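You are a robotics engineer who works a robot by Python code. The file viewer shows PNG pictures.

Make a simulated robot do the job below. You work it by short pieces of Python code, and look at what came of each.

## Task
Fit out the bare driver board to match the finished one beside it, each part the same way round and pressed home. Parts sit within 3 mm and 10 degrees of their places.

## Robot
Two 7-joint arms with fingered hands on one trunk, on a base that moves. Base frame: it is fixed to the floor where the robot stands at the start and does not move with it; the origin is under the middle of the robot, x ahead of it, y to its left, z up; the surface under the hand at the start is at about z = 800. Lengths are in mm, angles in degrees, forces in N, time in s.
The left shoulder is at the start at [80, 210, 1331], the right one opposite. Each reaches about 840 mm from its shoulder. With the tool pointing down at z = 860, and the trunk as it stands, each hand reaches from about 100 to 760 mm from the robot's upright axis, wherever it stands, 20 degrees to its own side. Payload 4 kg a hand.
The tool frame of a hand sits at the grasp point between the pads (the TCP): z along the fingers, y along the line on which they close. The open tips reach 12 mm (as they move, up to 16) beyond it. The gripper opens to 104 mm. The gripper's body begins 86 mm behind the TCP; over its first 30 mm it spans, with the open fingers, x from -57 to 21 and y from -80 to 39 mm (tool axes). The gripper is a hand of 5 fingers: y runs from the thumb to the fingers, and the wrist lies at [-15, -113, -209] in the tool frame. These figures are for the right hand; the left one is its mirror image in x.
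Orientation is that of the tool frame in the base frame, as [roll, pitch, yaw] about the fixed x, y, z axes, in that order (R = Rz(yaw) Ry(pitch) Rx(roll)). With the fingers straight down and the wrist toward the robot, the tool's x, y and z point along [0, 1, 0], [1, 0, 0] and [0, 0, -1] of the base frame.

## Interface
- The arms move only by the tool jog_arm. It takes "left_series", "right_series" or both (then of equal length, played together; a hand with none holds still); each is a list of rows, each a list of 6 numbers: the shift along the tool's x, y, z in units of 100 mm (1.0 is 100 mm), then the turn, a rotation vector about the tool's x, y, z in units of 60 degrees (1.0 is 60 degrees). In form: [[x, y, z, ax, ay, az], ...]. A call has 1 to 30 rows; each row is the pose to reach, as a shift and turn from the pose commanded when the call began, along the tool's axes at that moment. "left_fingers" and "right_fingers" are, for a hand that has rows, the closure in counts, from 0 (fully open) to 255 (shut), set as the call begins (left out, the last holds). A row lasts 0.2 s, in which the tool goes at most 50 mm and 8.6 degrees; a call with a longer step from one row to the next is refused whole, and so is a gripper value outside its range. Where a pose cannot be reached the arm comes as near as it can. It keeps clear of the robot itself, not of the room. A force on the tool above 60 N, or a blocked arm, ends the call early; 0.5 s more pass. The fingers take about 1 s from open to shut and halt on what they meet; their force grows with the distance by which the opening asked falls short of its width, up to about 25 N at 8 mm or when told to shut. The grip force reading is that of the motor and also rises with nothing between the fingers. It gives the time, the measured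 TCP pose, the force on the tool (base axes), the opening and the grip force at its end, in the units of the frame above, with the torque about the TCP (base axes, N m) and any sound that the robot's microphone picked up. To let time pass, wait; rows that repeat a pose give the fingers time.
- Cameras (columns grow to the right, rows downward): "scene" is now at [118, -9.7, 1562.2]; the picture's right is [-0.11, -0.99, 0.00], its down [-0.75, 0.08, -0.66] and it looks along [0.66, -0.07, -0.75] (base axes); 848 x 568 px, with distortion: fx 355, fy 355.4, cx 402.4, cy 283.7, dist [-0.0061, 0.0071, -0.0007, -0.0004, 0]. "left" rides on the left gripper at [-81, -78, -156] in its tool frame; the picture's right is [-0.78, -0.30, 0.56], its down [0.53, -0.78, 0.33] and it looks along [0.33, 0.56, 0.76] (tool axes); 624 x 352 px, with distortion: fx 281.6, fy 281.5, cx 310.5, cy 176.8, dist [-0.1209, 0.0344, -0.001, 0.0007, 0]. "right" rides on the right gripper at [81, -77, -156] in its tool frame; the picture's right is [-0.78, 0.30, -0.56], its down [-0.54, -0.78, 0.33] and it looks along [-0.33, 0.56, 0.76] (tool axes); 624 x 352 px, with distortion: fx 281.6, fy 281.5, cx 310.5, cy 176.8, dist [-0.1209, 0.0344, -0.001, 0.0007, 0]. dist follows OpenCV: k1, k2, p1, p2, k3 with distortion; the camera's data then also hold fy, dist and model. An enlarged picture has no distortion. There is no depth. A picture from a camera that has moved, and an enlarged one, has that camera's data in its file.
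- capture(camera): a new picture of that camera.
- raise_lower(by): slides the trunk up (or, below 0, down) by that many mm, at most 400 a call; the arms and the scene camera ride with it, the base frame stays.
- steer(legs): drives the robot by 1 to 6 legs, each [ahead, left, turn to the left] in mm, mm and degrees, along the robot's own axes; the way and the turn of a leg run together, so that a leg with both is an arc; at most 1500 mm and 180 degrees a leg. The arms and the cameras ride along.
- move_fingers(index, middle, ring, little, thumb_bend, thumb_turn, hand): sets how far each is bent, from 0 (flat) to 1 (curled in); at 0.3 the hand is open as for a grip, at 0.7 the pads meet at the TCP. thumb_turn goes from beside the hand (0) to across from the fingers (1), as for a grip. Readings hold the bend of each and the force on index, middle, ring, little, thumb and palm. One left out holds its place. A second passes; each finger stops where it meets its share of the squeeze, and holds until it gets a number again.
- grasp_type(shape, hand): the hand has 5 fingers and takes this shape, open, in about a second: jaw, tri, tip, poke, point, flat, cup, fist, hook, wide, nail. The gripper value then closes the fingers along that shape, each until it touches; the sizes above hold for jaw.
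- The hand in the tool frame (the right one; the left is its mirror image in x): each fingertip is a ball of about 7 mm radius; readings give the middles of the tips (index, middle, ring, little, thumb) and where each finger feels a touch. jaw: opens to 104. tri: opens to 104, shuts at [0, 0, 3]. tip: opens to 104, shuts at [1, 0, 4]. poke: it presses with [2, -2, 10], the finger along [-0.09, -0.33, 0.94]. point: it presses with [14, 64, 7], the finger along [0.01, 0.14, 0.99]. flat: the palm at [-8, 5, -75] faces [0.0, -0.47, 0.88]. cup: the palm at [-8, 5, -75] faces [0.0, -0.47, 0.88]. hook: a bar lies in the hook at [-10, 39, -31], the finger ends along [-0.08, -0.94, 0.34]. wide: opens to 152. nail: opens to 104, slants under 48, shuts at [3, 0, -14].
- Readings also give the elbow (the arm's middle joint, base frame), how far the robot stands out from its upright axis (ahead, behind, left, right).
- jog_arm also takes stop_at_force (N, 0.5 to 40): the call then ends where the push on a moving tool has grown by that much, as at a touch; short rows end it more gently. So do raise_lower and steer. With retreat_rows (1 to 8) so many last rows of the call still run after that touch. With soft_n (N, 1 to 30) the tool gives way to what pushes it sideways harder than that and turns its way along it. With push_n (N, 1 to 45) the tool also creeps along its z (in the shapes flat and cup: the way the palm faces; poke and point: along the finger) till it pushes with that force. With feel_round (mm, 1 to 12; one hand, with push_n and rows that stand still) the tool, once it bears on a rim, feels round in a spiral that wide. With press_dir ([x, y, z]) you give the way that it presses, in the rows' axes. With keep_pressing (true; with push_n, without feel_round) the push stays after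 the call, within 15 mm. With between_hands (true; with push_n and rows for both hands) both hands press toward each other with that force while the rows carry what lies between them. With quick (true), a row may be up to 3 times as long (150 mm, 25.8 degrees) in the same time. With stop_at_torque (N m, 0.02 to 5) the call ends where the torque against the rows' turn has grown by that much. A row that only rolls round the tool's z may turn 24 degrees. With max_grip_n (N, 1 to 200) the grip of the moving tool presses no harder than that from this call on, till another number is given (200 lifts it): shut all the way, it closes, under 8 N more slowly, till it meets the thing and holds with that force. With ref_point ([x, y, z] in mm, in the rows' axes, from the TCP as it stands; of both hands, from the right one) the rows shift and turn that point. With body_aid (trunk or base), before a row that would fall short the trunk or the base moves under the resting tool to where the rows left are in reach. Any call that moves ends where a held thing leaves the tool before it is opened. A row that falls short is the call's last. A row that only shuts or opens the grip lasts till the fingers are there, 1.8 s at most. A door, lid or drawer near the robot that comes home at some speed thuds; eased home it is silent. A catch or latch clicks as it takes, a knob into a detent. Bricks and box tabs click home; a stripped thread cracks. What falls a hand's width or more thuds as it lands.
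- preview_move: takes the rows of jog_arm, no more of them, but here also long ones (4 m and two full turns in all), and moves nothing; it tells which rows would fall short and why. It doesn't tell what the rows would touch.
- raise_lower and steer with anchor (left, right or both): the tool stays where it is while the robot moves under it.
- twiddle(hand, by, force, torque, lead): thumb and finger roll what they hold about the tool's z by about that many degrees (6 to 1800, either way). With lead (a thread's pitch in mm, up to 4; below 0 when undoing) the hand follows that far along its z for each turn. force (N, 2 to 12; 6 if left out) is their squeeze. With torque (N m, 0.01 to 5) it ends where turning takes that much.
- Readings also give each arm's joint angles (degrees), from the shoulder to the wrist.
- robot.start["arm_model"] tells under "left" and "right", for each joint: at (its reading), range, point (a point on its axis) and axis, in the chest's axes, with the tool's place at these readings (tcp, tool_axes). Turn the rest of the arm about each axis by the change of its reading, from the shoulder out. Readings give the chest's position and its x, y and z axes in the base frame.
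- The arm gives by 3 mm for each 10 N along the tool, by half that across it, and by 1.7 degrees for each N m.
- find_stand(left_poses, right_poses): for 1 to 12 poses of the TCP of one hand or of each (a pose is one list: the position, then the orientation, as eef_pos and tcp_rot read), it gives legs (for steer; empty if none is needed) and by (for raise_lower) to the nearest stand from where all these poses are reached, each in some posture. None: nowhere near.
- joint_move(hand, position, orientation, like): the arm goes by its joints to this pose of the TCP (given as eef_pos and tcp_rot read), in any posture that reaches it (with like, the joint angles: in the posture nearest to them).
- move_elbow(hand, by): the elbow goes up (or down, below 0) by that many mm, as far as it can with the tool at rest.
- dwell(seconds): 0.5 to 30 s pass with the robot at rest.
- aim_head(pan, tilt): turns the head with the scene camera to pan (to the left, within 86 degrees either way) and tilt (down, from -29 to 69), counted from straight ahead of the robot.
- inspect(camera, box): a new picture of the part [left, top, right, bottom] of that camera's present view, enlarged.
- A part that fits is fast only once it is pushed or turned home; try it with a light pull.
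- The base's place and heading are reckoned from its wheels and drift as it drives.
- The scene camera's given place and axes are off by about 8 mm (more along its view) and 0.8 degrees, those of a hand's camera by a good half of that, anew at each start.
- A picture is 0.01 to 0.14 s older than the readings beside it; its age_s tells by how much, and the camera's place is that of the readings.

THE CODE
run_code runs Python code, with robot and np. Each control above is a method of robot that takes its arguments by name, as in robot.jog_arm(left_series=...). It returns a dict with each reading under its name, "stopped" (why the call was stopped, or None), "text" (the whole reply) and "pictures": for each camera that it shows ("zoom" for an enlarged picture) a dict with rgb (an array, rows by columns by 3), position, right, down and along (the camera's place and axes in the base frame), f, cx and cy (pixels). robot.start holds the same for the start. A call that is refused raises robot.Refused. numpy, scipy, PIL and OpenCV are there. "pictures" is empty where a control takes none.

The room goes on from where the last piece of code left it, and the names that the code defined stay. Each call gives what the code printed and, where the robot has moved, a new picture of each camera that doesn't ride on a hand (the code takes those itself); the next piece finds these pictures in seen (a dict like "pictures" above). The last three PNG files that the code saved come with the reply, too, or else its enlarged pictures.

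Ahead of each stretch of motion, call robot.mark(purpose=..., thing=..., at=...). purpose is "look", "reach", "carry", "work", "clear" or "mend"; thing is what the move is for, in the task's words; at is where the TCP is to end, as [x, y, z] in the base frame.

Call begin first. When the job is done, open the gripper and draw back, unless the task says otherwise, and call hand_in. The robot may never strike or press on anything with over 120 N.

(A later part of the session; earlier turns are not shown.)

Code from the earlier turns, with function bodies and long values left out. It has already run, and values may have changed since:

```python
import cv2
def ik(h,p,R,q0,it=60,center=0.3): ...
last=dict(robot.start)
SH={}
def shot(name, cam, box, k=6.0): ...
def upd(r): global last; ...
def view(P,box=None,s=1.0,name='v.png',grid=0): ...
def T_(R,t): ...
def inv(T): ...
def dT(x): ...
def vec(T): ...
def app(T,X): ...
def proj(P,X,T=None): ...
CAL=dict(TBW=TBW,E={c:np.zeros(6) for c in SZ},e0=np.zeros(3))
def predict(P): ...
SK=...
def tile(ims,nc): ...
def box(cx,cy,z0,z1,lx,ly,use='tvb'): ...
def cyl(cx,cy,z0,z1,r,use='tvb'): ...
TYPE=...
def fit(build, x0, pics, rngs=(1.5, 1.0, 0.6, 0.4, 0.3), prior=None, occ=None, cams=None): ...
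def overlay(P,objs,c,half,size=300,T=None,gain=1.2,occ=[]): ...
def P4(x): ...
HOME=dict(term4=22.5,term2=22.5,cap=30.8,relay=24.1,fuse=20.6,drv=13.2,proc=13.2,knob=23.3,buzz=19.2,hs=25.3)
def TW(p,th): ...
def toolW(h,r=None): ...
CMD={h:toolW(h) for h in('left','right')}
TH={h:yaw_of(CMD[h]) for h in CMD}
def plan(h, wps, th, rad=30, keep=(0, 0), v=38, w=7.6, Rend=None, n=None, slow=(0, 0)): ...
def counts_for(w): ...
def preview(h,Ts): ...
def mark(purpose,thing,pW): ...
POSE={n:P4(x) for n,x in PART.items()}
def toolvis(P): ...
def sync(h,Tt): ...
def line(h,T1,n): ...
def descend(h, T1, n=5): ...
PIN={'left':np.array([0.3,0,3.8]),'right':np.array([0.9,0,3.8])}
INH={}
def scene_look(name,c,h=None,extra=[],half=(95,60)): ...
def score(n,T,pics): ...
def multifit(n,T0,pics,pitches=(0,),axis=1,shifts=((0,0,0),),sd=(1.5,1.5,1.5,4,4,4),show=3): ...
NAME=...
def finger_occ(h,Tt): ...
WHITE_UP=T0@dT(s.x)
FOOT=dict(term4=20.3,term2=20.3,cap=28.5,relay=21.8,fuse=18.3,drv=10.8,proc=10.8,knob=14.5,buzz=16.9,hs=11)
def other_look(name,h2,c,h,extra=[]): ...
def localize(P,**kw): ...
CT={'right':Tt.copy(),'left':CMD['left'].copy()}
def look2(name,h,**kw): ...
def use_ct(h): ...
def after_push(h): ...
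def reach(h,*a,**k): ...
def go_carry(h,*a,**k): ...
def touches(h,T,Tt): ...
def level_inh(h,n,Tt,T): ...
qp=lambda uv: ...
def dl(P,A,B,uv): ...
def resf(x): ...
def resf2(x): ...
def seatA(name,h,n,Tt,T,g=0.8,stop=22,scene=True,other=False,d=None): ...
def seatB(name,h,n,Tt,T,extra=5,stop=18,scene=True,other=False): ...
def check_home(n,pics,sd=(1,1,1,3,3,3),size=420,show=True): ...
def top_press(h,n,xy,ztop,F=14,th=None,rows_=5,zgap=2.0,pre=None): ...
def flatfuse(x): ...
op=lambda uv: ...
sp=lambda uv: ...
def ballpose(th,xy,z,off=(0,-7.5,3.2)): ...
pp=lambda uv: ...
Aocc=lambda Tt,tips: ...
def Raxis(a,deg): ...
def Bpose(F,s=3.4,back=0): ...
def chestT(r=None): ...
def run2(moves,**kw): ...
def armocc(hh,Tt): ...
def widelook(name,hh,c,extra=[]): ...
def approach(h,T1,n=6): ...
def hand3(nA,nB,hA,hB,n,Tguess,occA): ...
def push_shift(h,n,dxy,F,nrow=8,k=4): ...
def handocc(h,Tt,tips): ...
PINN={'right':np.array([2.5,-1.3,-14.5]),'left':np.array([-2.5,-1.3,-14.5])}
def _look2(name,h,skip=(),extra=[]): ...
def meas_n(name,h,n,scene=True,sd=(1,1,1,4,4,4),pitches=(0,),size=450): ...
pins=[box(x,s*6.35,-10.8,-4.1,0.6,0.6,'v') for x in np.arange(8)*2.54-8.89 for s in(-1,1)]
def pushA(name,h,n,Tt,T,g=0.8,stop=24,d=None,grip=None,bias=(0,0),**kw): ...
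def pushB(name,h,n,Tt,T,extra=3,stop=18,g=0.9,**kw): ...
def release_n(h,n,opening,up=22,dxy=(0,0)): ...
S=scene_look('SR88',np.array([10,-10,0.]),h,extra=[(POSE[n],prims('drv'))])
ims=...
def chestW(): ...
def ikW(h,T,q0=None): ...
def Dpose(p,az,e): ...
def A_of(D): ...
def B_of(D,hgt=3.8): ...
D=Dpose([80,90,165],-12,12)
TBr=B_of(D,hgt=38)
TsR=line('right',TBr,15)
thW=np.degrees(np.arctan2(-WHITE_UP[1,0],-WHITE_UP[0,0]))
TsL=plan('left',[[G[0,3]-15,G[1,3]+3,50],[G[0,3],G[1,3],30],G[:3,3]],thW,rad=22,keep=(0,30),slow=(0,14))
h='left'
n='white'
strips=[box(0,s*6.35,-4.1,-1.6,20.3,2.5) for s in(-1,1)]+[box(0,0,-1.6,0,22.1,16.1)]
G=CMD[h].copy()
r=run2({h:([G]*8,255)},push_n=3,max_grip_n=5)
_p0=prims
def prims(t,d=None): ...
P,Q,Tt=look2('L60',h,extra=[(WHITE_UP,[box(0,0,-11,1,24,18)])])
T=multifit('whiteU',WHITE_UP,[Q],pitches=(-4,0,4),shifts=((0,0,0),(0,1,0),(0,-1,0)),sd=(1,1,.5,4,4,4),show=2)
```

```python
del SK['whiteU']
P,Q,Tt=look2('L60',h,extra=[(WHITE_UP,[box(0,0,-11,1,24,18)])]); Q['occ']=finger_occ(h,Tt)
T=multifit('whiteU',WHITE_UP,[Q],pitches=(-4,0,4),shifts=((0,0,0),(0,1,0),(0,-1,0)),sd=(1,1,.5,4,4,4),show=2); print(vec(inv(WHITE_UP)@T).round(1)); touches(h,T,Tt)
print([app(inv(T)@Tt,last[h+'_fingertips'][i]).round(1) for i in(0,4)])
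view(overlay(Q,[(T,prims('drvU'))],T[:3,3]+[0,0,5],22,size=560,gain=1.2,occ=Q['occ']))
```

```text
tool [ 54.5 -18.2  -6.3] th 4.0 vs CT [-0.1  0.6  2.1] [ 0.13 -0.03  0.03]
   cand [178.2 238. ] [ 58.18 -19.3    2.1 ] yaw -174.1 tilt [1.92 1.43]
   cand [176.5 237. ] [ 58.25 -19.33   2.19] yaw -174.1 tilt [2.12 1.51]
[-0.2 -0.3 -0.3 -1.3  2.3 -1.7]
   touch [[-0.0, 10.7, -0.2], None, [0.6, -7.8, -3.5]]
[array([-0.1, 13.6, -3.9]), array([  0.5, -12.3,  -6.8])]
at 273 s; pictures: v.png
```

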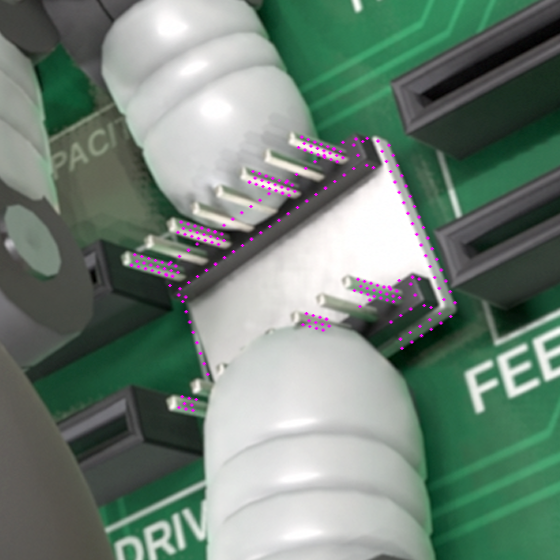

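```python
INH[h]=inv(Tt)@T; sync(h,Tt); CMD[h][2,3]-=1.7; CT[h]=CMD[h].copy(); T0=CMD[h].copy()
L=[T_(T0[:3,:3],T0[:3,3]+[0,0,z]) for z in(3,9,16,22,22)]; mark('mend',NAME[n],L[-1][:3,3])
r=run2({h:(L,None)}); print(r['left_fingertips'],r.get('left_touch'))
def measU(name,pitches=(-5,0,5),axis=0):
    P,Q,Tt=look2(name,h,extra=[(CT[h]@INH[h],[box(0,0,-11,1,24,18)])]); Q['occ']=finger_occ(h,Tt); T0=Tt@INH[h]
    T=multifit('whiteU',T0,[Q],pitches=pitches,axis=axis,shifts=((0,0,0),(0,1,0),(0,-1,0)),sd=(1,1,.7,4,4,4),show=2); print(vec(inv(T0)@T).round(1)); touches(h,T,Tt)
    print([app(inv(T)@Tt,last[h+'_fingertips'][i]).round(1) for i in(0,4)])
    view(overlay(Q,[(T,prims('drvU'))],app(T,[0,0,-5]),22,size=560,gain=1.2,occ=Q['occ'])); return P,Q,Tt,T
P,Q,Tt,T=measU('L61')
```

```text
l t 274.2 W [ 54.6 -17.1  13. ] F [-0.5, 0.6, 0.4] w 8.8 ff 3.4 0.1 4.4 q [14, -35, -52, 119, -47, -63, 34] 
[[-3.9, 11.4, -13.3], [8.9, -4.8, -54.4], [24.8, -5.5, -62.6], [37.4, -6.4, -66.8], [-3.3, -14.4, -14.8]] [[-0.4, 6.3, -8.9], None, None, None, [-2.8, -9.4, -11.5]]
  tool [ 54.1 -18.5  13.5] th 3.9 vs CT [-0.4 -0.4 -0.5] [-0.15  0.05 -0.03]
   cand [148.6 235. ] [ 58.33 -20.29  21.72] yaw -173.0 tilt [-0.03  3.16]
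   cand [147. 234.] [ 58.34 -20.24  21.67] yaw -172.8 tilt [-0.07  3.89]
[-0.5 -0.7  0.2 -2.1  1.7 -1.1]
   touch [[3.2, 8.6, -0.2], None, [1.7, -7.0, -3.8]]
[array([-0.5, 13.8, -4.3]), array([  1.4, -11.8,  -7.4])]
at 274 s; pictures: scene, v.png
```

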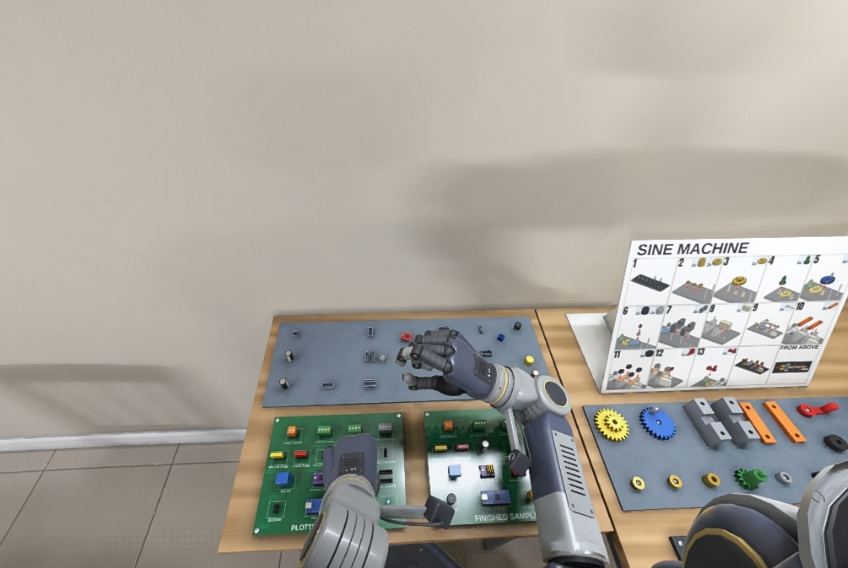

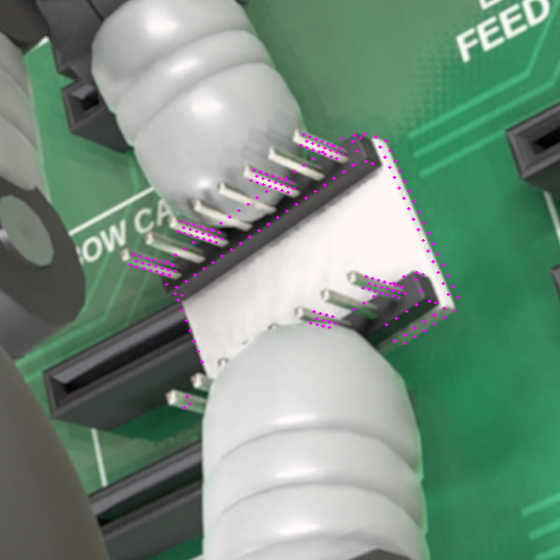

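```python
INH[h]=inv(Tt)@T; use_ct(h); TA=D@inv(INH[h]); p=CMD[h][:3,3]
Ts=plan(h,[[p[0],p[1]+5,60],[TA[0,3]-12,TA[1,3]-3,TA[2,3]-8],TA[:3,3]],TH[h],rad=20,keep=(10,12),Rend=TA[:3,:3],w=8.0); print(len(Ts),preview(h,Ts)[:80])
mark('mend',NAME[n],TA[:3,3])
r=run2({h:(Ts,None)}); print(r['left_fingertips'],r.get('left_touch'),r['left_elbow'])
def rawlook(name,hh,c):
    p=robot.capture(camera=hh)['pictures'][hh]; p['cam']=hh; p['epoch']=1; p['T']=predict(p); q=app(inv(p['T']),c); xy=q[:2]/q[2]
    if hh=='scene': u,v=proj(p,c); bx=[u-70,v-47,u+70,v+47]
    else: r2=xy@xy; u,v=xy*(1-0.1209*r2+0.0344*r2*r2)*281.6+[310.5,176.8]; bx=[u-60,v-56,u+60,v+56]
    Q=shot(name,hh,bx,6); Q['T']=predict(Q); return Q
TtA=toolW('left'); TtB=toolW('right'); Tg=TtA@INH['left']; c=Tg[:3,3]
QA=rawlook('L62z','left',c); QB=rawlook('R89z','right',c); S=rawlook('SR89','scene',c)
view(tile([overlay(p,[(Tg,prims('drvU'))],c,26,size=520,gain=1.2) for p in (QA,QB,S)],3))
```

```text
17 every row is in reach
left fingertips at the last pose, as now bent (base frame)
l t 278.1 W [ 90.4  90.1 163.4] F [-0.5, -0.6, 0.2] w 9.2 ff 3.0 0.0 4.2 q [17, -4, -17, 86, 104, -75, -8] 
[[-3.9, 11.4, -13.3], [8.9, -4.8, -54.4], [24.8, -5.5, -62.6], [37.4, -6.4, -66.8], [-3.3, -14.4, -14.8]] [[-0.8, 6.3, -8.3], None, None, None, [-2.0, -9.1, -7.8]] [380.3, 242.3, 934.4]
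at 278 s; pictures: scene, v.png
```

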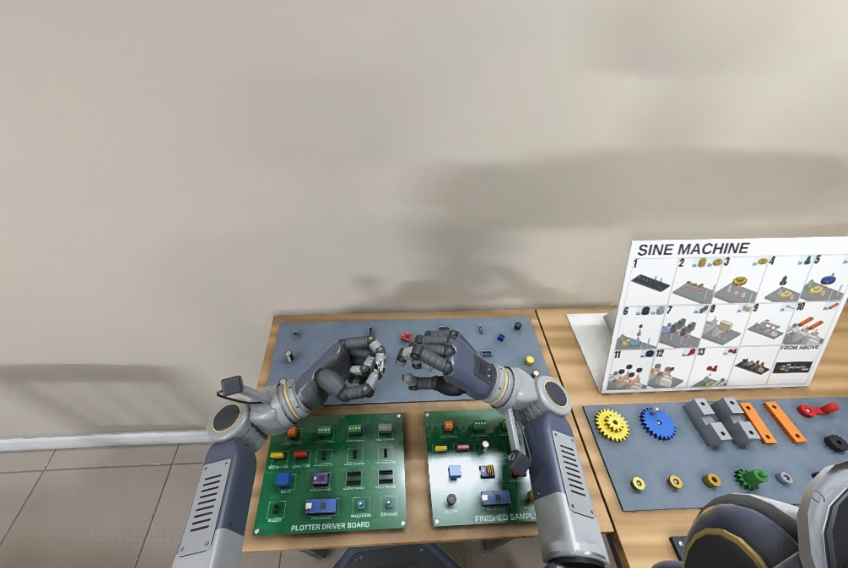

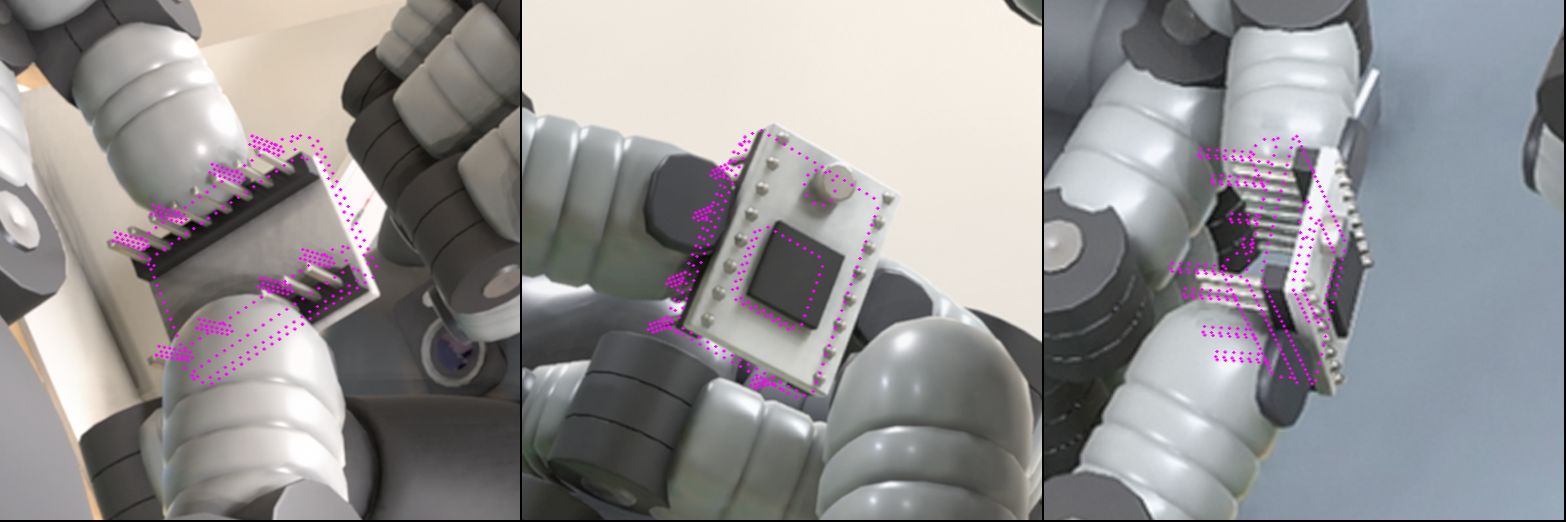

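```python
def joint3(n,Tg,QA,QB,S,tilts=((0,0),),sdc=1.0):
    t=TYPE[n]; pics=[QA,QB,S]; T0=[p['T'].copy() for p in pics]; best=None
    cams=lambda x:[T_(T0[i][:3,:3],T0[i][:3,3]+x[6+3*i:9+3*i]) for i in range(3)]
    for a,b in tilts:
        Ti=Tg@dT([0,0,0,a,b,0])
        x,info=fit(lambda x:[(Ti@dT(x[:6]),prims(t))],np.zeros(15),pics,rngs=(3,2,1.3,.8,.5,.4,.3),prior=lambda x:x/np.r_[3,3,3,8,8,8,[sdc]*6,[.3]*3],occ=lambda P:P.get('occ',[]),cams=cams)
        pc=[dict(p,T=c) for p,c in zip(pics,cams(x))]; T=Ti@dT(x[:6]); sc=[score(n,T,[p]) for p in pc]; tot=sum(s[0] for s in sc)
        print('  ',(a,b),vec(inv(Tg)@T).round(1),x[6:].round(1),np.round(sc).astype(int).tolist())
        if best is None or tot>best[0]: best=(tot,T,pc,x)
    return best[1:]
def ballprims(hh,Tt):
    tp=last[hh+'_fingertips']; return [(app(Tt,tp[0]),7.3),(app(Tt,tp[4]),8.3)]
def ov_balls(p,objs,c,half,size,balls,gain=1.3):
    im=overlay(p,objs,c,half,size=size,gain=gain); u0=proj(p,c); hh=half*p['f']/app(inv(p['T']),c)[2]; s=size/(2*hh)
    for b,rr in balls:
        q=(proj(p,b)-u0)*s+size/2; R=rr*p['f']/np.linalg.norm(app(inv(p['T']),b))*s
        for a in np.linspace(0,2*np.pi,36,endpoint=False): cv2.circle(im,(int(round((q[0]+R*np.cos(a))*4)),int(round((q[1]+R*np.sin(a))*4))),4,(0,255,255),-1,cv2.LINE_AA,2)
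    return im
def hlook(nA,nB,Tg,tilts=((0,0),),half=26):
    TtA=toolW('left'); TtB=toolW('right'); c=Tg[:3,3]
    QA=rawlook(nA+'z','left',c); QB=rawlook(nB+'z','right',c)
    S=shot('S'+nB,'scene',[290,330,490,470],6); S['T']=predict(S); localize(S,extra=armocc('left',TtA)+armocc('right',TtB),sd=(1.5,.2))
    TtA=toolvis(QA); TtB=toolvis(QB)
    oc=[(TtA,handocc('left',TtA,last['left_fingertips'])[0][1][:35]),(TtB,handocc('right',TtB,last['right_fingertips'])[0][1][:56])]
    oc=[(T_,[(a,b,r_-1) for a,b,r_ in s]) for T_,s in oc]
    for p in (QA,QB,S): p['occ']=oc
    T,pc,x=joint3('whiteU',Tg,QA,QB,S,tilts); TtA=toolvis(pc[0]); TtB=toolvis(pc[1]); bl=ballprims('right',TtB)
    print('  A balls',[app(inv(T)@TtA,last['left_fingertips'][i]).round(1) for i in(0,4)],' B balls',[app(inv(T)@TtB,last['right_fingertips'][i]).round(1) for i in(0,4)],'to go',vec(inv(TtB)@B_of(T)).round(1))
    view(tile([ov_balls(p,[(T,prims('drvU'))],app(T,[0,0,6 if k!=1 else 0]),half if k<2 else half*1.3,520,bl) for k,p in enumerate(pc)],3)); return T,TtA,TtB,pc
Tw,TtA,TtB,pc=hlook('L62','R89',Tg@dT([0,0,1.5,0,0,0]),tilts=((0,0),(-7,0),(7,0)),half=32)
```

```text
(0, 0) [ 0.8 -0.4  0.7  2.7  1.5 -0. ] [ 0.8  0.1  0.8 -0.9 -0.4 -0.8  0.   0.   0. ] [[126, 253], [170, 257], [144, 322]]
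   (-7, 0) [ 0.8 -0.4  0.8  2.5  1.6  0.3] [ 0.5  0.1  0.9 -1.  -0.4 -0.8  0.   0.  -0. ] [[131, 248], [169, 257], [145, 321]]
   (7, 0) [ 0.8 -0.1  0.8  4.3  2.1 -0.6] [ 0.7  0.4  1.  -0.4 -0.5 -0.9 -0.   0.   0. ] [[139, 255], [164, 248], [122, 322]]
  A balls [array([-1.7, 13. , -8.6]), array([  0.3, -12.7, -10.5])]  B balls [array([-25.3,   1.2,  32.9]), array([21.1,  1.4, 36. ])] to go [-1.2 -0.2 31.4 -1.6 -2.4 -0.4]
at 278 s; pictures: v.png
```

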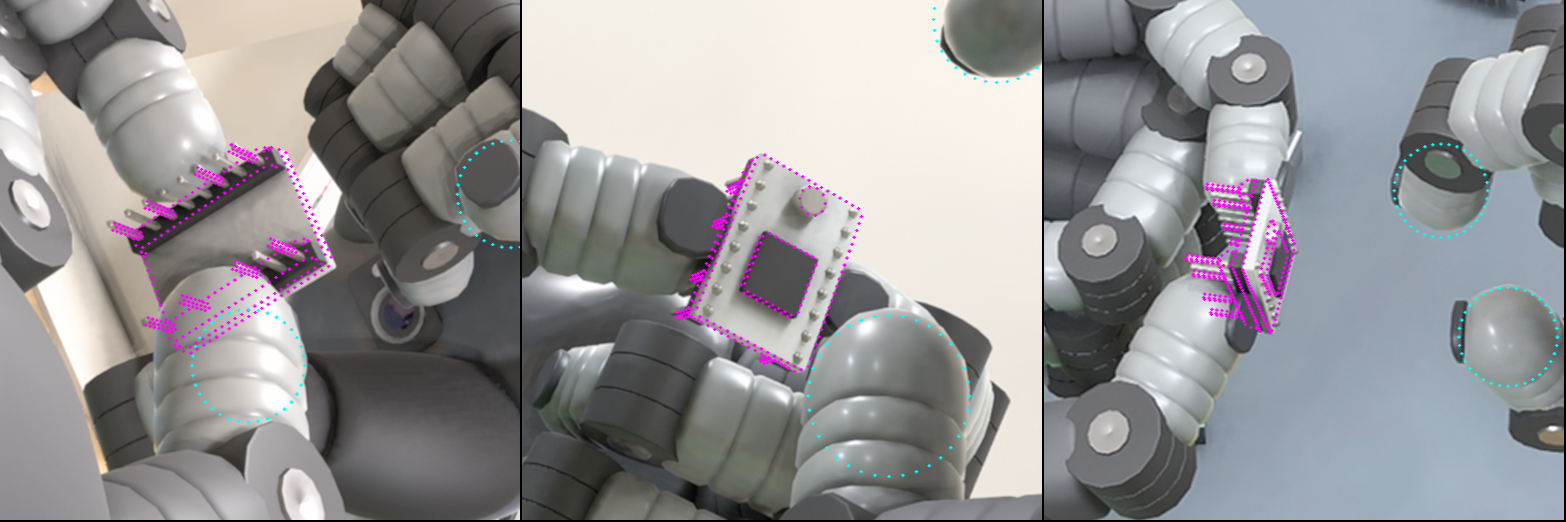

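```python
CT['right']=TtB.copy(); sync('right',TtB); TB=B_of(Tw,hgt=3.6); mark('mend',NAME[n],TB[:3,3])
r=run2({'right':(approach('right',TB,5),None)}); print(r.get('right_touch'),r.get('left_touch'))
Tw2,TtA,TtB,pc=hlook('L63','R90',Tw,half=26)
```

```text
r t 279.5 W [ 71.9  96.  162.8] F [0.2, -0.5, 1.2] w 30.0 ff 0.0 0.1 0.0 q [19, -7, -14, 86, 117, -83, -106] 
None [[-0.1, 5.8, -8.2], None, None, None, [-2.7, -9.8, -7.8]]
   (0, 0) [-0.4 -0.1  0.9  0.8  4.1  2. ] [-0.3 -0.3 -0.4  0.1  0.4  0.5  0.  -0.  -0. ] [[112, 232], [154, 257], [149, 248]]
  A balls [array([-1.1, 13.8, -9.4]), array([  0.6, -12.7, -11.2])]  B balls [array([-23.8,   1.6,  -2. ]), array([22.5,  0.3,  2.9])] to go [ 0.3  0.7 -2.5 -3.9 -0.8 -2.1]
at 279 s; pictures: scene, v.png
```

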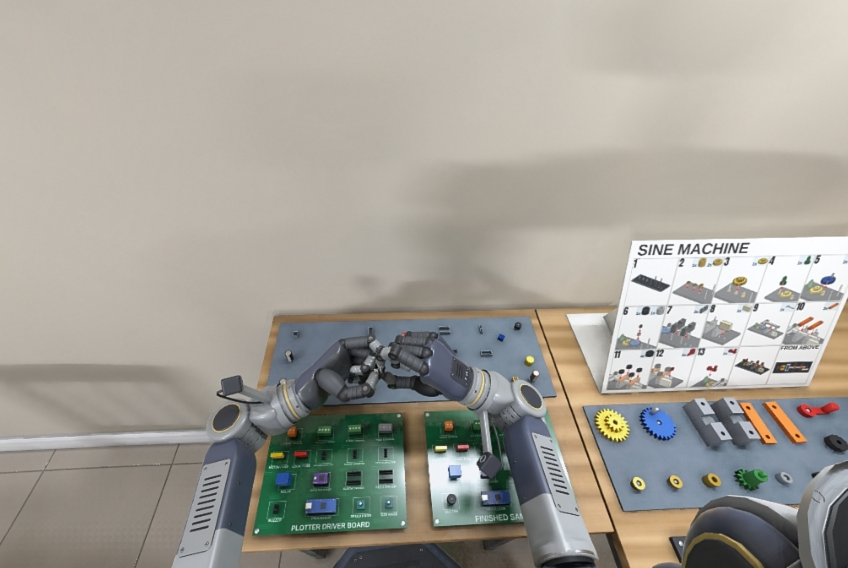

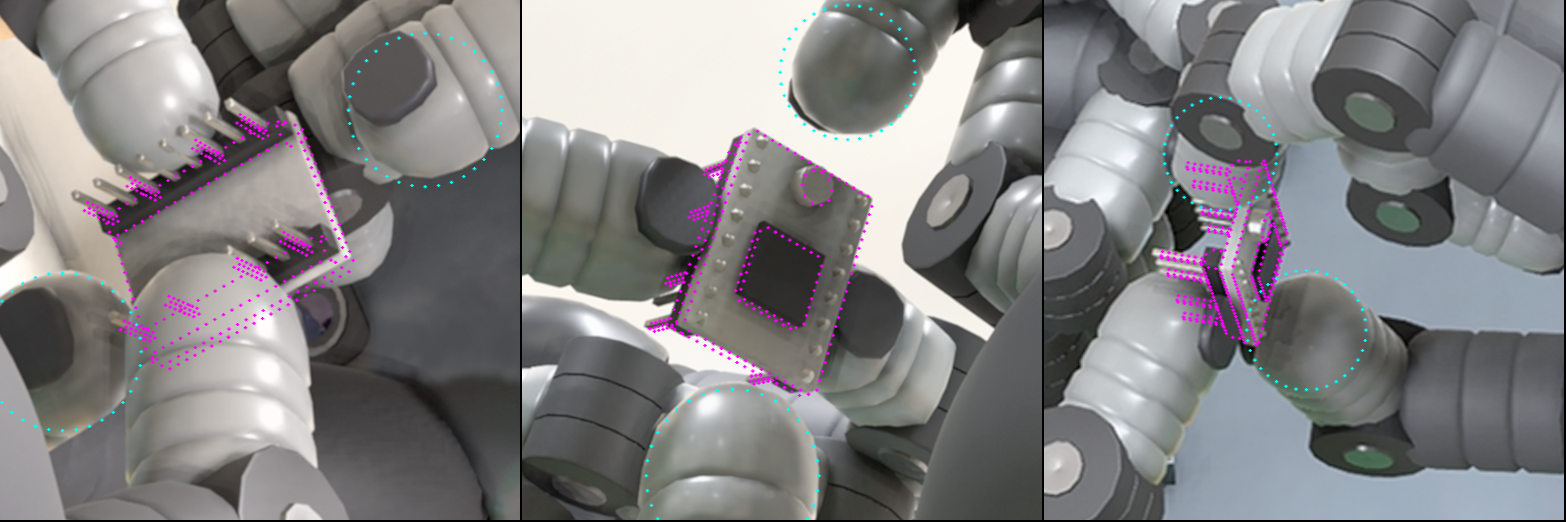

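```python
raw=[SH['L63z'],SH['R90z'],SH['SR90']]
Tw3,pc3,x=joint3('whiteU',Tw2,*raw,tilts=((0,0),(0,-4),(4,-4),(-4,-4),(6,0),(-6,0)))
TtB3=toolvis(pc3[1]); TtA3=toolvis(pc3[0]); print([app(inv(Tw3)@TtB3,last['right_fingertips'][i]).round(1) for i in(0,4)],vec(inv(TtB3)@B_of(Tw3)).round(1),last['right_fingertips'])
view(tile([overlay(p,[(Tw3,prims('drvU'))],app(Tw3,[0,0,-3]),17,size=520,gain=1.4,occ=p['occ']) for p in pc3],3))
```

```text
(0, 0) [-0.1 -0.   0.  -0.1  0.1  0. ] [-0.1 -0.3 -0.4  0.   0.4  0.6  0.  -0.  -0. ] [[114, 231], [153, 257], [147, 247]]
   (0, -4) [-0.  -0.   0.  -0.1  0.   0. ] [-0.2 -0.3 -0.4  0.   0.4  0.5  0.  -0.  -0. ] [[112, 232], [154, 257], [150, 249]]
   (4, -4) [-0.1  0.1 -0.   0.2  0.1  0.1] [-0.3 -0.2 -0.3  0.1  0.5  0.6  0.  -0.  -0. ] [[114, 232], [153, 258], [145, 244]]
   (-4, -4) [-0. -0.  0. -0. -0. -0.] [-0.3 -0.4 -0.4  0.1  0.4  0.5  0.  -0.  -0. ] [[113, 232], [153, 257], [149, 248]]
   (6, 0) [-0.4  0.1 -0.1  0.3  0.4  0.2] [ 0.3 -0.3 -0.6  0.2  0.3  0.8 -0.  -0.  -0. ] [[116, 238], [154, 258], [143, 240]]
   (-6, 0) [-0.2 -0.1  0.  -0.7  0.2 -0.3] [-0.2 -0.4 -0.3 -0.2  0.6  0.7  0.  -0.  -0. ] [[107, 229], [157, 257], [141, 249]]
[array([-23.8,   1.6,  -2.1]), array([22.5,  0.3,  2.9])] [ 0.3  0.7 -2.6 -3.9 -0.7 -2.2] [[2.1, 22.5, -12.7], [-8.0, -4.3, -47.1], [-24.9, -7.4, -55.5], [-35.3, -9.0, -61.1], [1.7, -24.0, -14.5]]
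at 279 s; pictures: v.png
```

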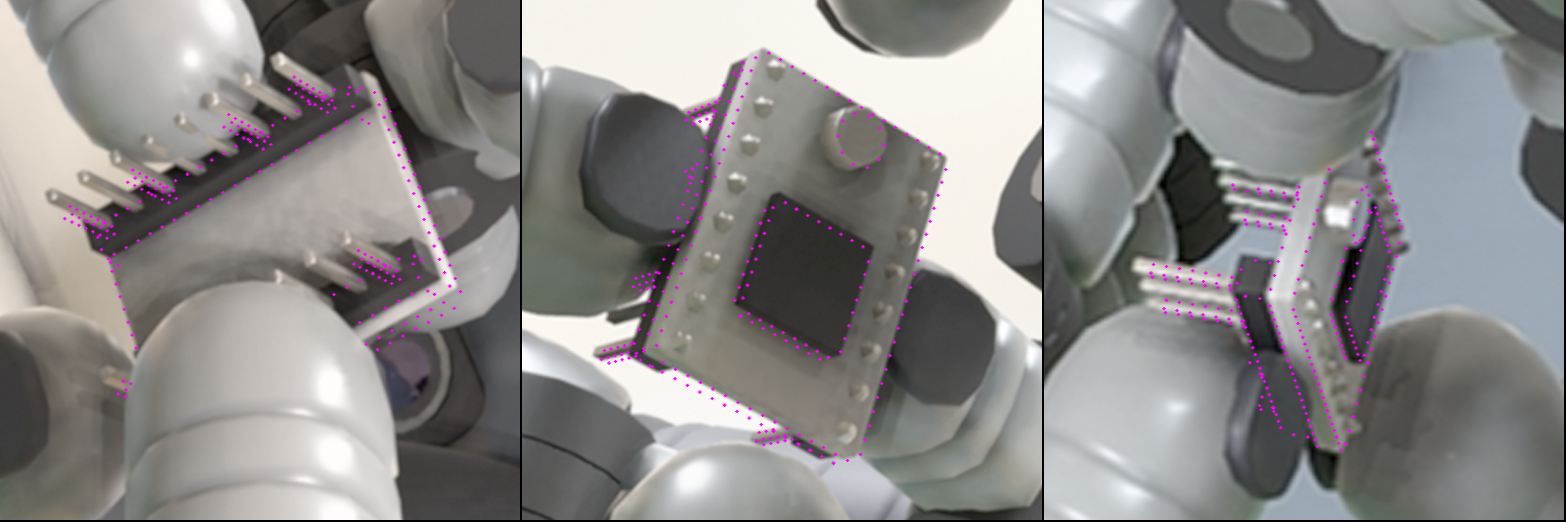

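```python
QA0=dict(raw[0]); QA0['occ']=[(np.eye(4),[('sph',Tw2[:3,3],60)])]
def joint2(n,Tg,QB,S,starts):
    t=TYPE[n]; pics=[QB,S]; T0=[p['T'].copy() for p in pics]; best=None
    cams=lambda x:[T_(T0[0][:3,:3],T0[0][:3,3]+x[6:9]),T0[1]]
    for d in starts:
        Ti=Tg@dT(d)
        x,info=fit(lambda x:[(Ti@dT(x[:6]),prims(t))],np.zeros(9),pics,rngs=(1.5,1,.7,.5,.4,.3),prior=lambda x:x/np.r_[3,3,3,8,8,8,[1.2]*3],occ=lambda P:P.get('occ',[]),cams=cams)
        pc=[dict(p,T=c) for p,c in zip(pics,cams(x))]; T=Ti@dT(x[:6]); sc=[score(n,T,[p]) for p in pc]; tot=sum(s[0] for s in sc)
        print('  ',vec(inv(Tg)@T).round(1),x[6:].round(1),np.round(sc).astype(int).tolist())
        if best is None or tot>best[0]: best=(tot,T,pc,x)
    return best[1:]
Tw3,pc3,x=joint2('whiteU',Tw2,raw[1],raw[2],[[0,0,0,0,0,0],[-.5,0,0,0,-4,0],[-1,0,-.5,0,-4,-2],[0,0,-.5,3,-4,-2],[-.5,0,0,-3,-3,0],[-1,0,0,0,0,0]])
TtB3=toolvis(pc3[0]); print([app(inv(Tw3)@TtB3,last['right_fingertips'][i]).round(1) for i in(0,4)],vec(inv(TtB3)@B_of(Tw3)).round(1))
view(tile([ov_balls(p,[(Tw3,prims('drvU'))],app(Tw3,[0,0,0]),22,600,ballprims('right',TtB3),gain=1.5) for p in pc3],2))
```

```text
[-0.1  0.1 -0.  -0.   0.2  0.3] [0.1 0.5 0.6] [[152, 257], [144, 244]]
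   [-0.   0.  -0.  -0.1  0.   0. ] [-0.   0.5  0.6] [[153, 257], [149, 247]]
   [-0.1 -0.   0.1  0.5 -0.9 -0.9] [ 1.2 -0.5 -0.2] [[168, 257], [145, 246]]
   [-0.   0.2 -0.1  0.2  0.2  0.2] [0.3 0.5 0.4] [[153, 257], [142, 242]]
   [-0.3 -0.1  0.1 -0.3 -0.6 -0.4] [ 0.7 -0.2  0.2] [[162, 257], [151, 248]]
   [-0.4  0.   0.  -0.2 -0.  -0. ] [ 0.9 -0.2  0.2] [[160, 259], [142, 244]]
[array([-22.9,   0.6,  -0.5]), array([23.4,  0.1,  3.8])] [-0.5  1.5 -1.4 -3.  -1.3 -1.2]
at 279 s; pictures: v.png
```

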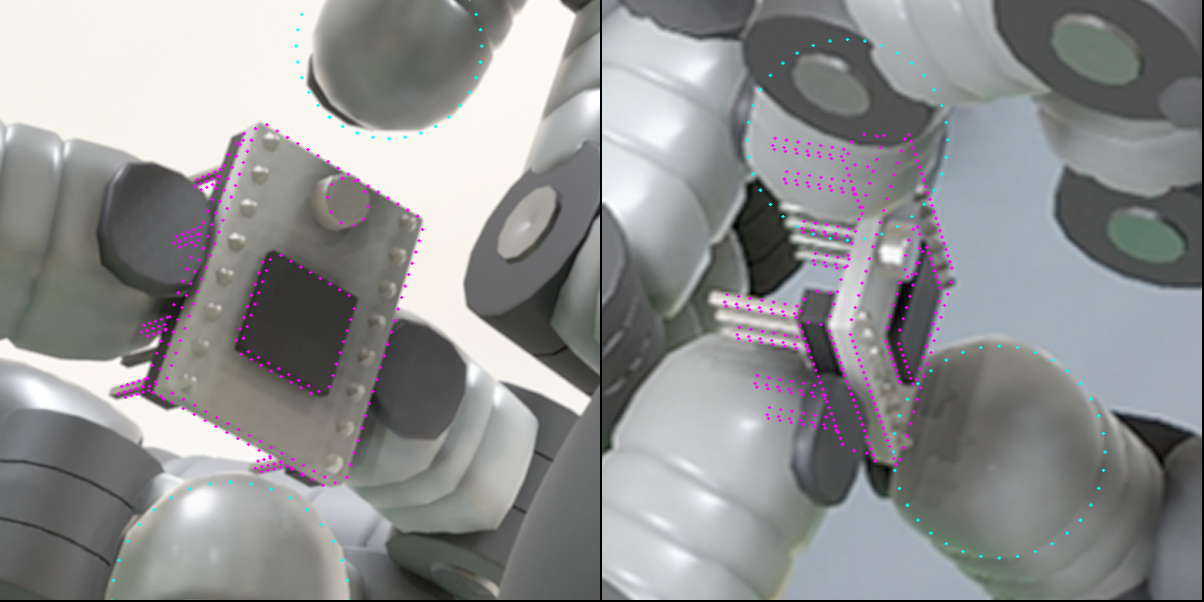

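```python
CT['right']=TtB3.copy(); sync('right',TtB3); G=CMD['right']@dT([-0.3,1.0,-1.3,-2.5,-1.0,-1.2]); mark('mend',NAME[n],G[:3,3])
r=run2({'right':([G,G,G],255)},max_grip_n=7); print(r['right_fingertips'],r.get('right_touch'),r.get('left_touch'),r['left_finger forces'],r['left_force'])
def hlook2(nB,Tg,starts,half=22):
    TtA=toolW('left'); TtB=toolW('right'); c=Tg[:3,3]; QB=rawlook(nB+'z','right',c)
    S=shot('S'+nB,'scene',[290,330,490,470],6); S['T']=predict(S); localize(S,extra=armocc('left',TtA)+armocc('right',TtB),sd=(1.5,.2)); TtB=toolvis(QB)
    oc=[(TtA,handocc('left',TtA,last['left_fingertips'])[0][1][:35]),(TtB,handocc('right',TtB,last['right_fingertips'])[0][1][:56])]
    oc=[(T_,[(a,b,r_-1) for a,b,r_ in s]) for T_,s in oc]
    for p in (QB,S): p['occ']=oc
    T,pc,x=joint2('whiteU',Tg,QB,S,starts); TtB=toolvis(pc[0])
    print('  B balls',[app(inv(T)@TtB,last['right_fingertips'][i]).round(1) for i in(0,4)]); touches('right',T,TtB)
    view(tile([ov_balls(p,[],app(T,[0,0,0]),half,600,ballprims('right',TtB),gain=1.5) for p in pc]+[overlay(p,[(T,prims('drvU'))],T[:3,3],half,size=600,gain=1.5,occ=oc) for p in pc],2)); return T,TtB,pc
Tw4,TtB,pc=hlook2('R91',Tw3,[[0,0,0,0,0,0],[-1,0,0,0,-3,0],[1,0,0,0,3,0],[0,0,-1,0,0,0]])
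```

```text
r t 280.5 W [ 75.3  96.9 164.3] F [-0.4, -0.9, 0.6] w 17.7 ff 4.9 0.0 4.6 q [19, -7, -14, 85, 120, -84, -110] 
[[2.6, 14.1, -13.5], [-7.2, -4.0, -49.3], [-25.7, -6.8, -56.3], [-35.3, -7.8, -63.4], [2.4, -17.9, -14.9]] [[-0.1, 9.0, -9.0], None, None, None, [0.5, -12.5, -8.9]] [[-1.1, 5.8, -8.1], None, None, None, [0.2, -10.3, -8.7]] [4.3, 0.0, 0.1, 0.0, 6.2, 0.0] [-0.3, 0.3, -0.4]
   [ 0.6 -0.1 -0.2 -1.1  2.8  0.1] [1.5 0.4 0.3] [[88, 213], [107, 183]]
   [-0.2 -0.2  0.  -0.7  3.1  0.1] [1.6 0.2 0.4] [[82, 217], [96, 182]]
   [ 1.5  0.4 -0.5 -1.3  2.9  0.5] [1.3 0.9 0.7] [[139, 210], [106, 183]]
   [ 1.1  0.2 -1.4 -0.3 -0.5 -1.3] [1.1 0.4 0.4] [[121, 203], [73, 178]]
  B balls [array([-16.5,   1.5,   1.1]), array([15.4,  1.4,  4.4])]
   touch [[-11.1, 4.2, -3.0], None, [10.4, 3.4, -1.8]]
at 280 s; pictures: scene, v.png
```

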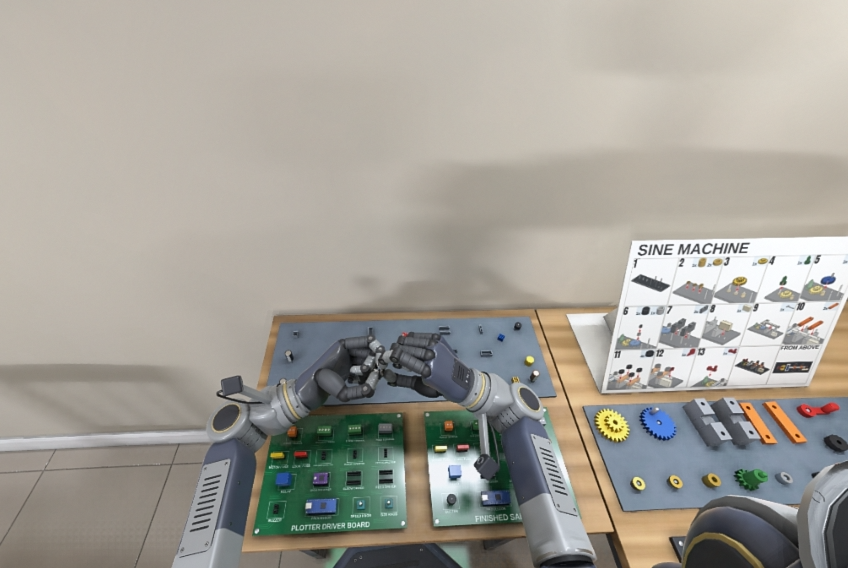

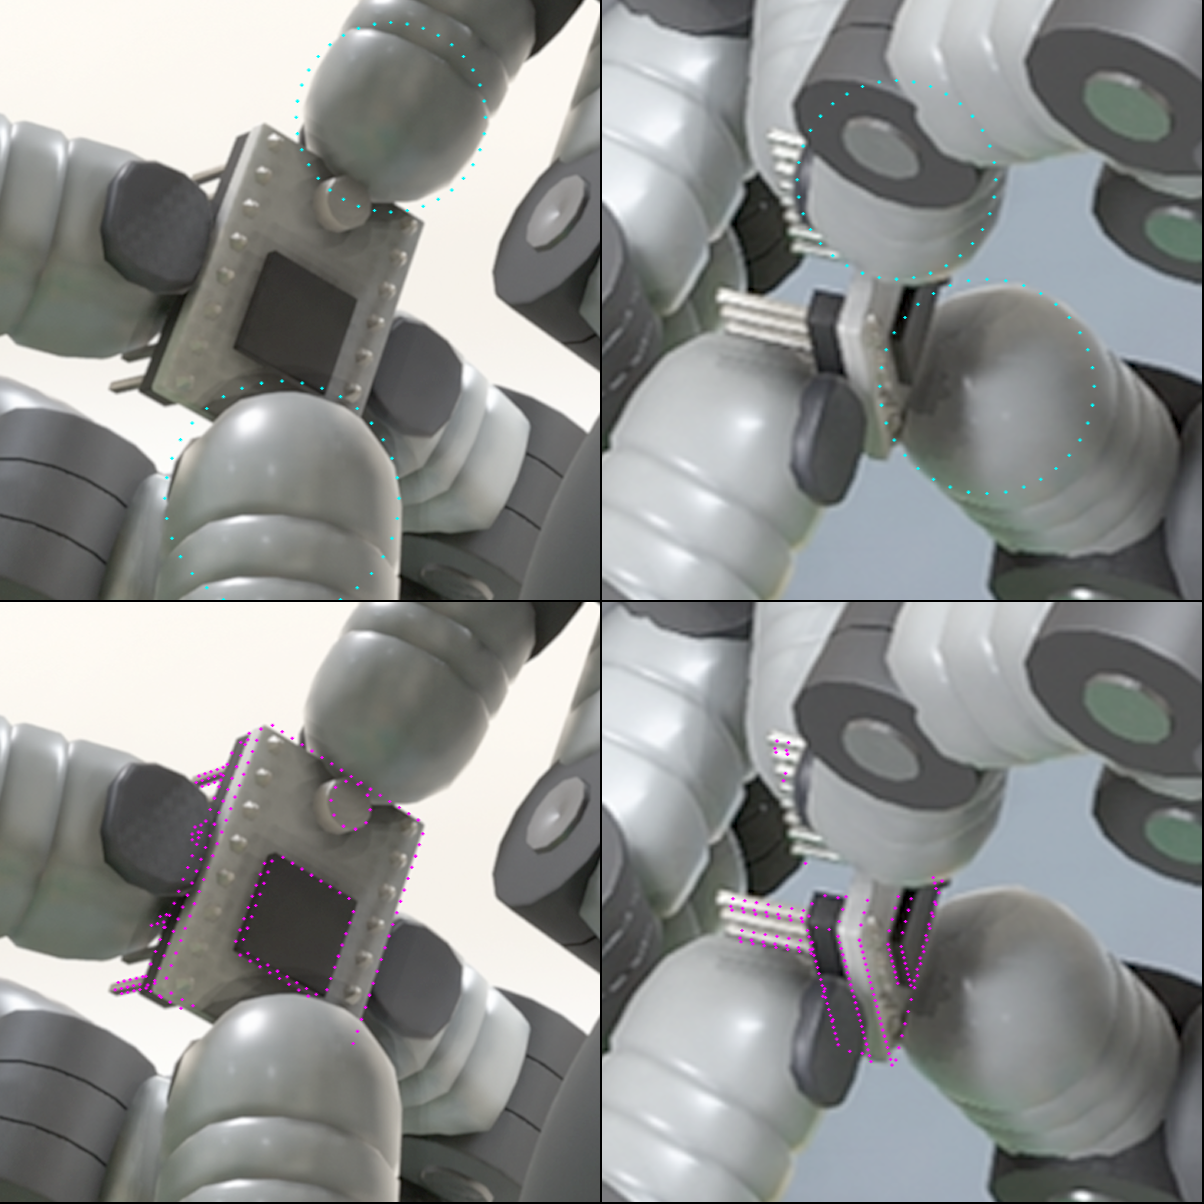

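```python
QA=rawlook('L64z','left',Tw4[:3,3])
view(tile([overlay(QA,[],app(Tw4,[0,0,-2]),24,size=760,gain=1.7),overlay(pc[1],[],app(Tw4,[8,0,0]),14,size=760,gain=1.7)],2))
```

```text
at 280 s; pictures: v.png
```

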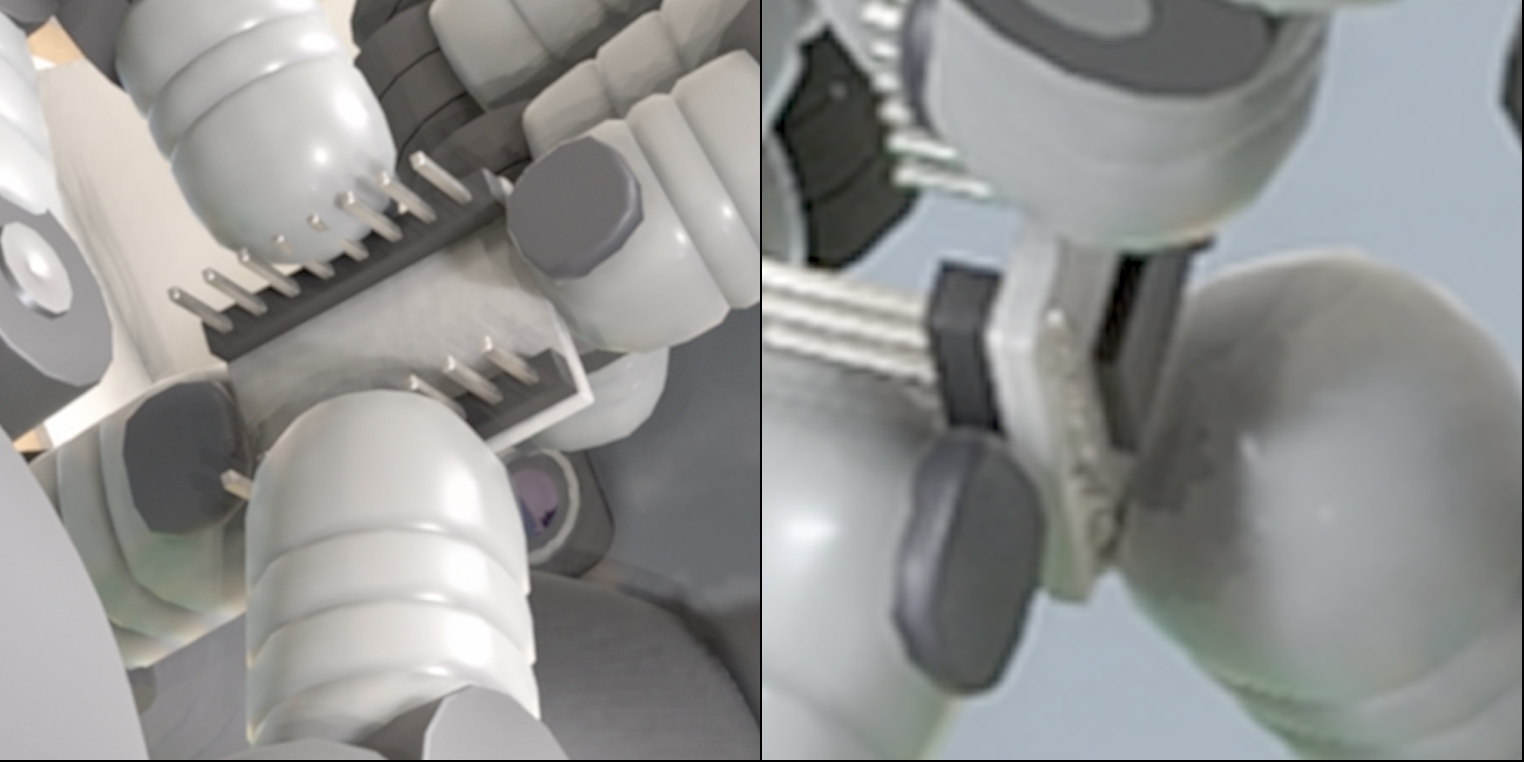

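```python
G=CMD['right']@dT([0,0,0.4,-1.0,0,0])
r=run2({'right':([G]*4,255)},max_grip_n=9); print(r['right_fingertips'],r.get('right_touch'),r.get('left_touch'),r['left_finger forces'],r['left_force'])
QA=rawlook('L65z','left',Tw4[:3,3]); S=rawlook('SR92','scene',Tw4[:3,3]); QB=rawlook('R92z','right',Tw4[:3,3])
view(tile([overlay(QA,[],app(Tw4,[0,0,-2]),24,size=520,gain=1.7),overlay(S,[],app(Tw4,[4,0,0]),20,size=520,gain=1.7),overlay(QB,[],app(Tw4,[0,0,0]),22,size=520,gain=1.7)],3))
```

```text
r t 281.8 W [ 75.1  96.8 164.2] F [0.2, -2.5, 1.3] w 14.9 ff 7.7 0.1 11.6 q [19, -6, -14, 84, 121, -85, -110] 
[[3.3, 15.6, -13.4], [-7.7, -2.7, -58.1], [-24.8, -4.5, -64.8], [-37.1, -6.6, -70.3], [2.5, -16.9, -14.7]] [[0.4, 9.5, -7.7], None, None, None, [4.6, -12.0, -9.2]] [[-1.9, 5.8, -8.0], None, None, None, [-1.2, -9.7, -7.8]] [5.9, 0.0, 0.1, 0.1, 9.2, 0.0] [0.4, 2.7, -0.5]
at 282 s; pictures: scene, v.png
```

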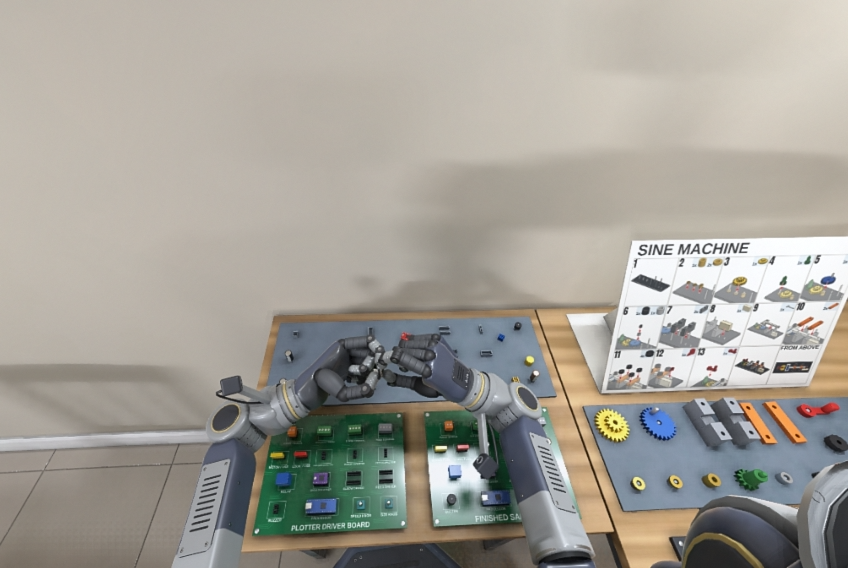

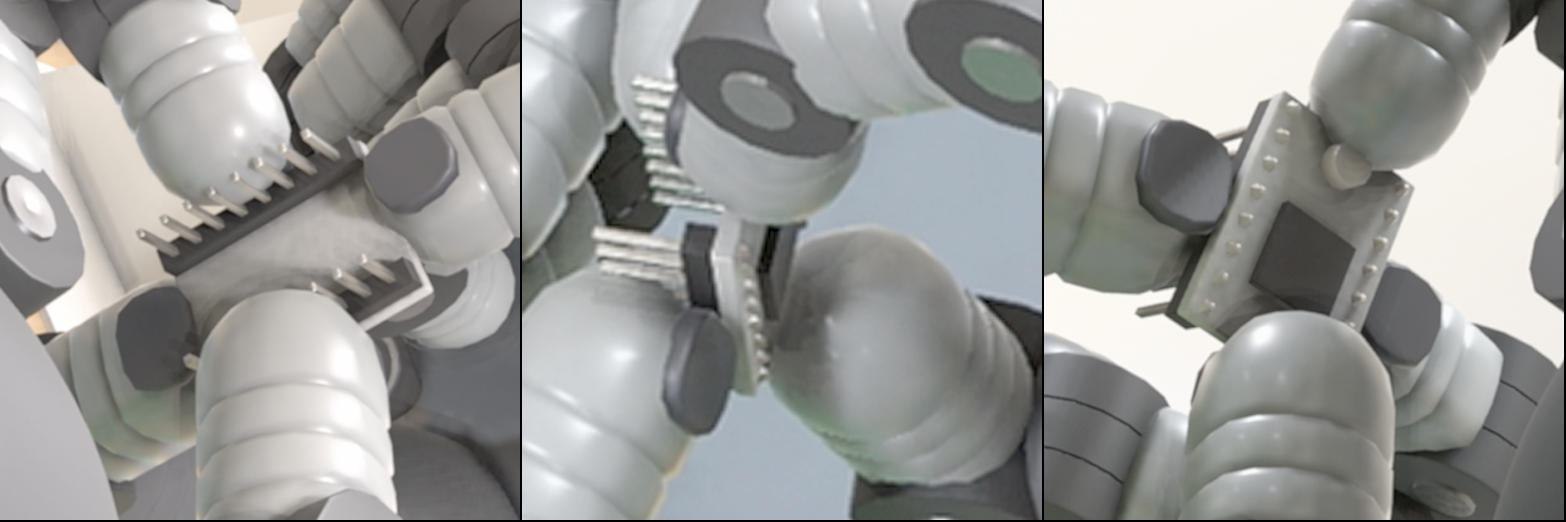

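```python
Tw5,TtB,pc=hlook2('R92',Tw4,[[0,0,0,0,0,0],[0,0,0,0,5,0],[0,0,0,0,10,0],[-1,0,0,0,6,0],[1,0,0,0,6,0],[0,0,-1,0,6,0]])
print(vec(inv(TtB)@B_of(Tw5)).round(1))
```

```text
[-1.1 -0.4 -0.5 -1.3  1.  -2.4] [-0.3 -0.3 -0.1] [[109, 211], [134, 238]]
   [-1.1 -0.4 -0.5 -1.2  1.  -2.2] [-0.1 -0.4 -0.2] [[110, 211], [133, 237]]
   [-0.7 -0.1  0.1 -2.6  6.9 -0.3] [ 0.5 -0.2 -0.3] [[104, 218], [83, 223]]
   [-1.4 -0.4 -0.4 -0.5  1.2 -2.4] [ 0.9 -1.3 -0.6] [[119, 214], [126, 228]]
   [ 0.7  0.1 -0.2 -2.4  7.1  0.1] [ 0.2  0.2 -0. ] [[86, 208], [90, 228]]
   [-1.1 -0.3 -0.5 -1.   1.1 -1.9] [ 0.1 -0.5 -0.3] [[108, 211], [134, 235]]
  B balls [array([-16. ,  -0.6,   3.3]), array([16.4,  1.3,  6.7])]
   touch [[-9.6, 2.6, -1.9], None, [11.9, -0.8, 0.8]]
[ 1.   1.7  1.6 -3.5  1.3  2.2]
at 282 s; pictures: v.png
```

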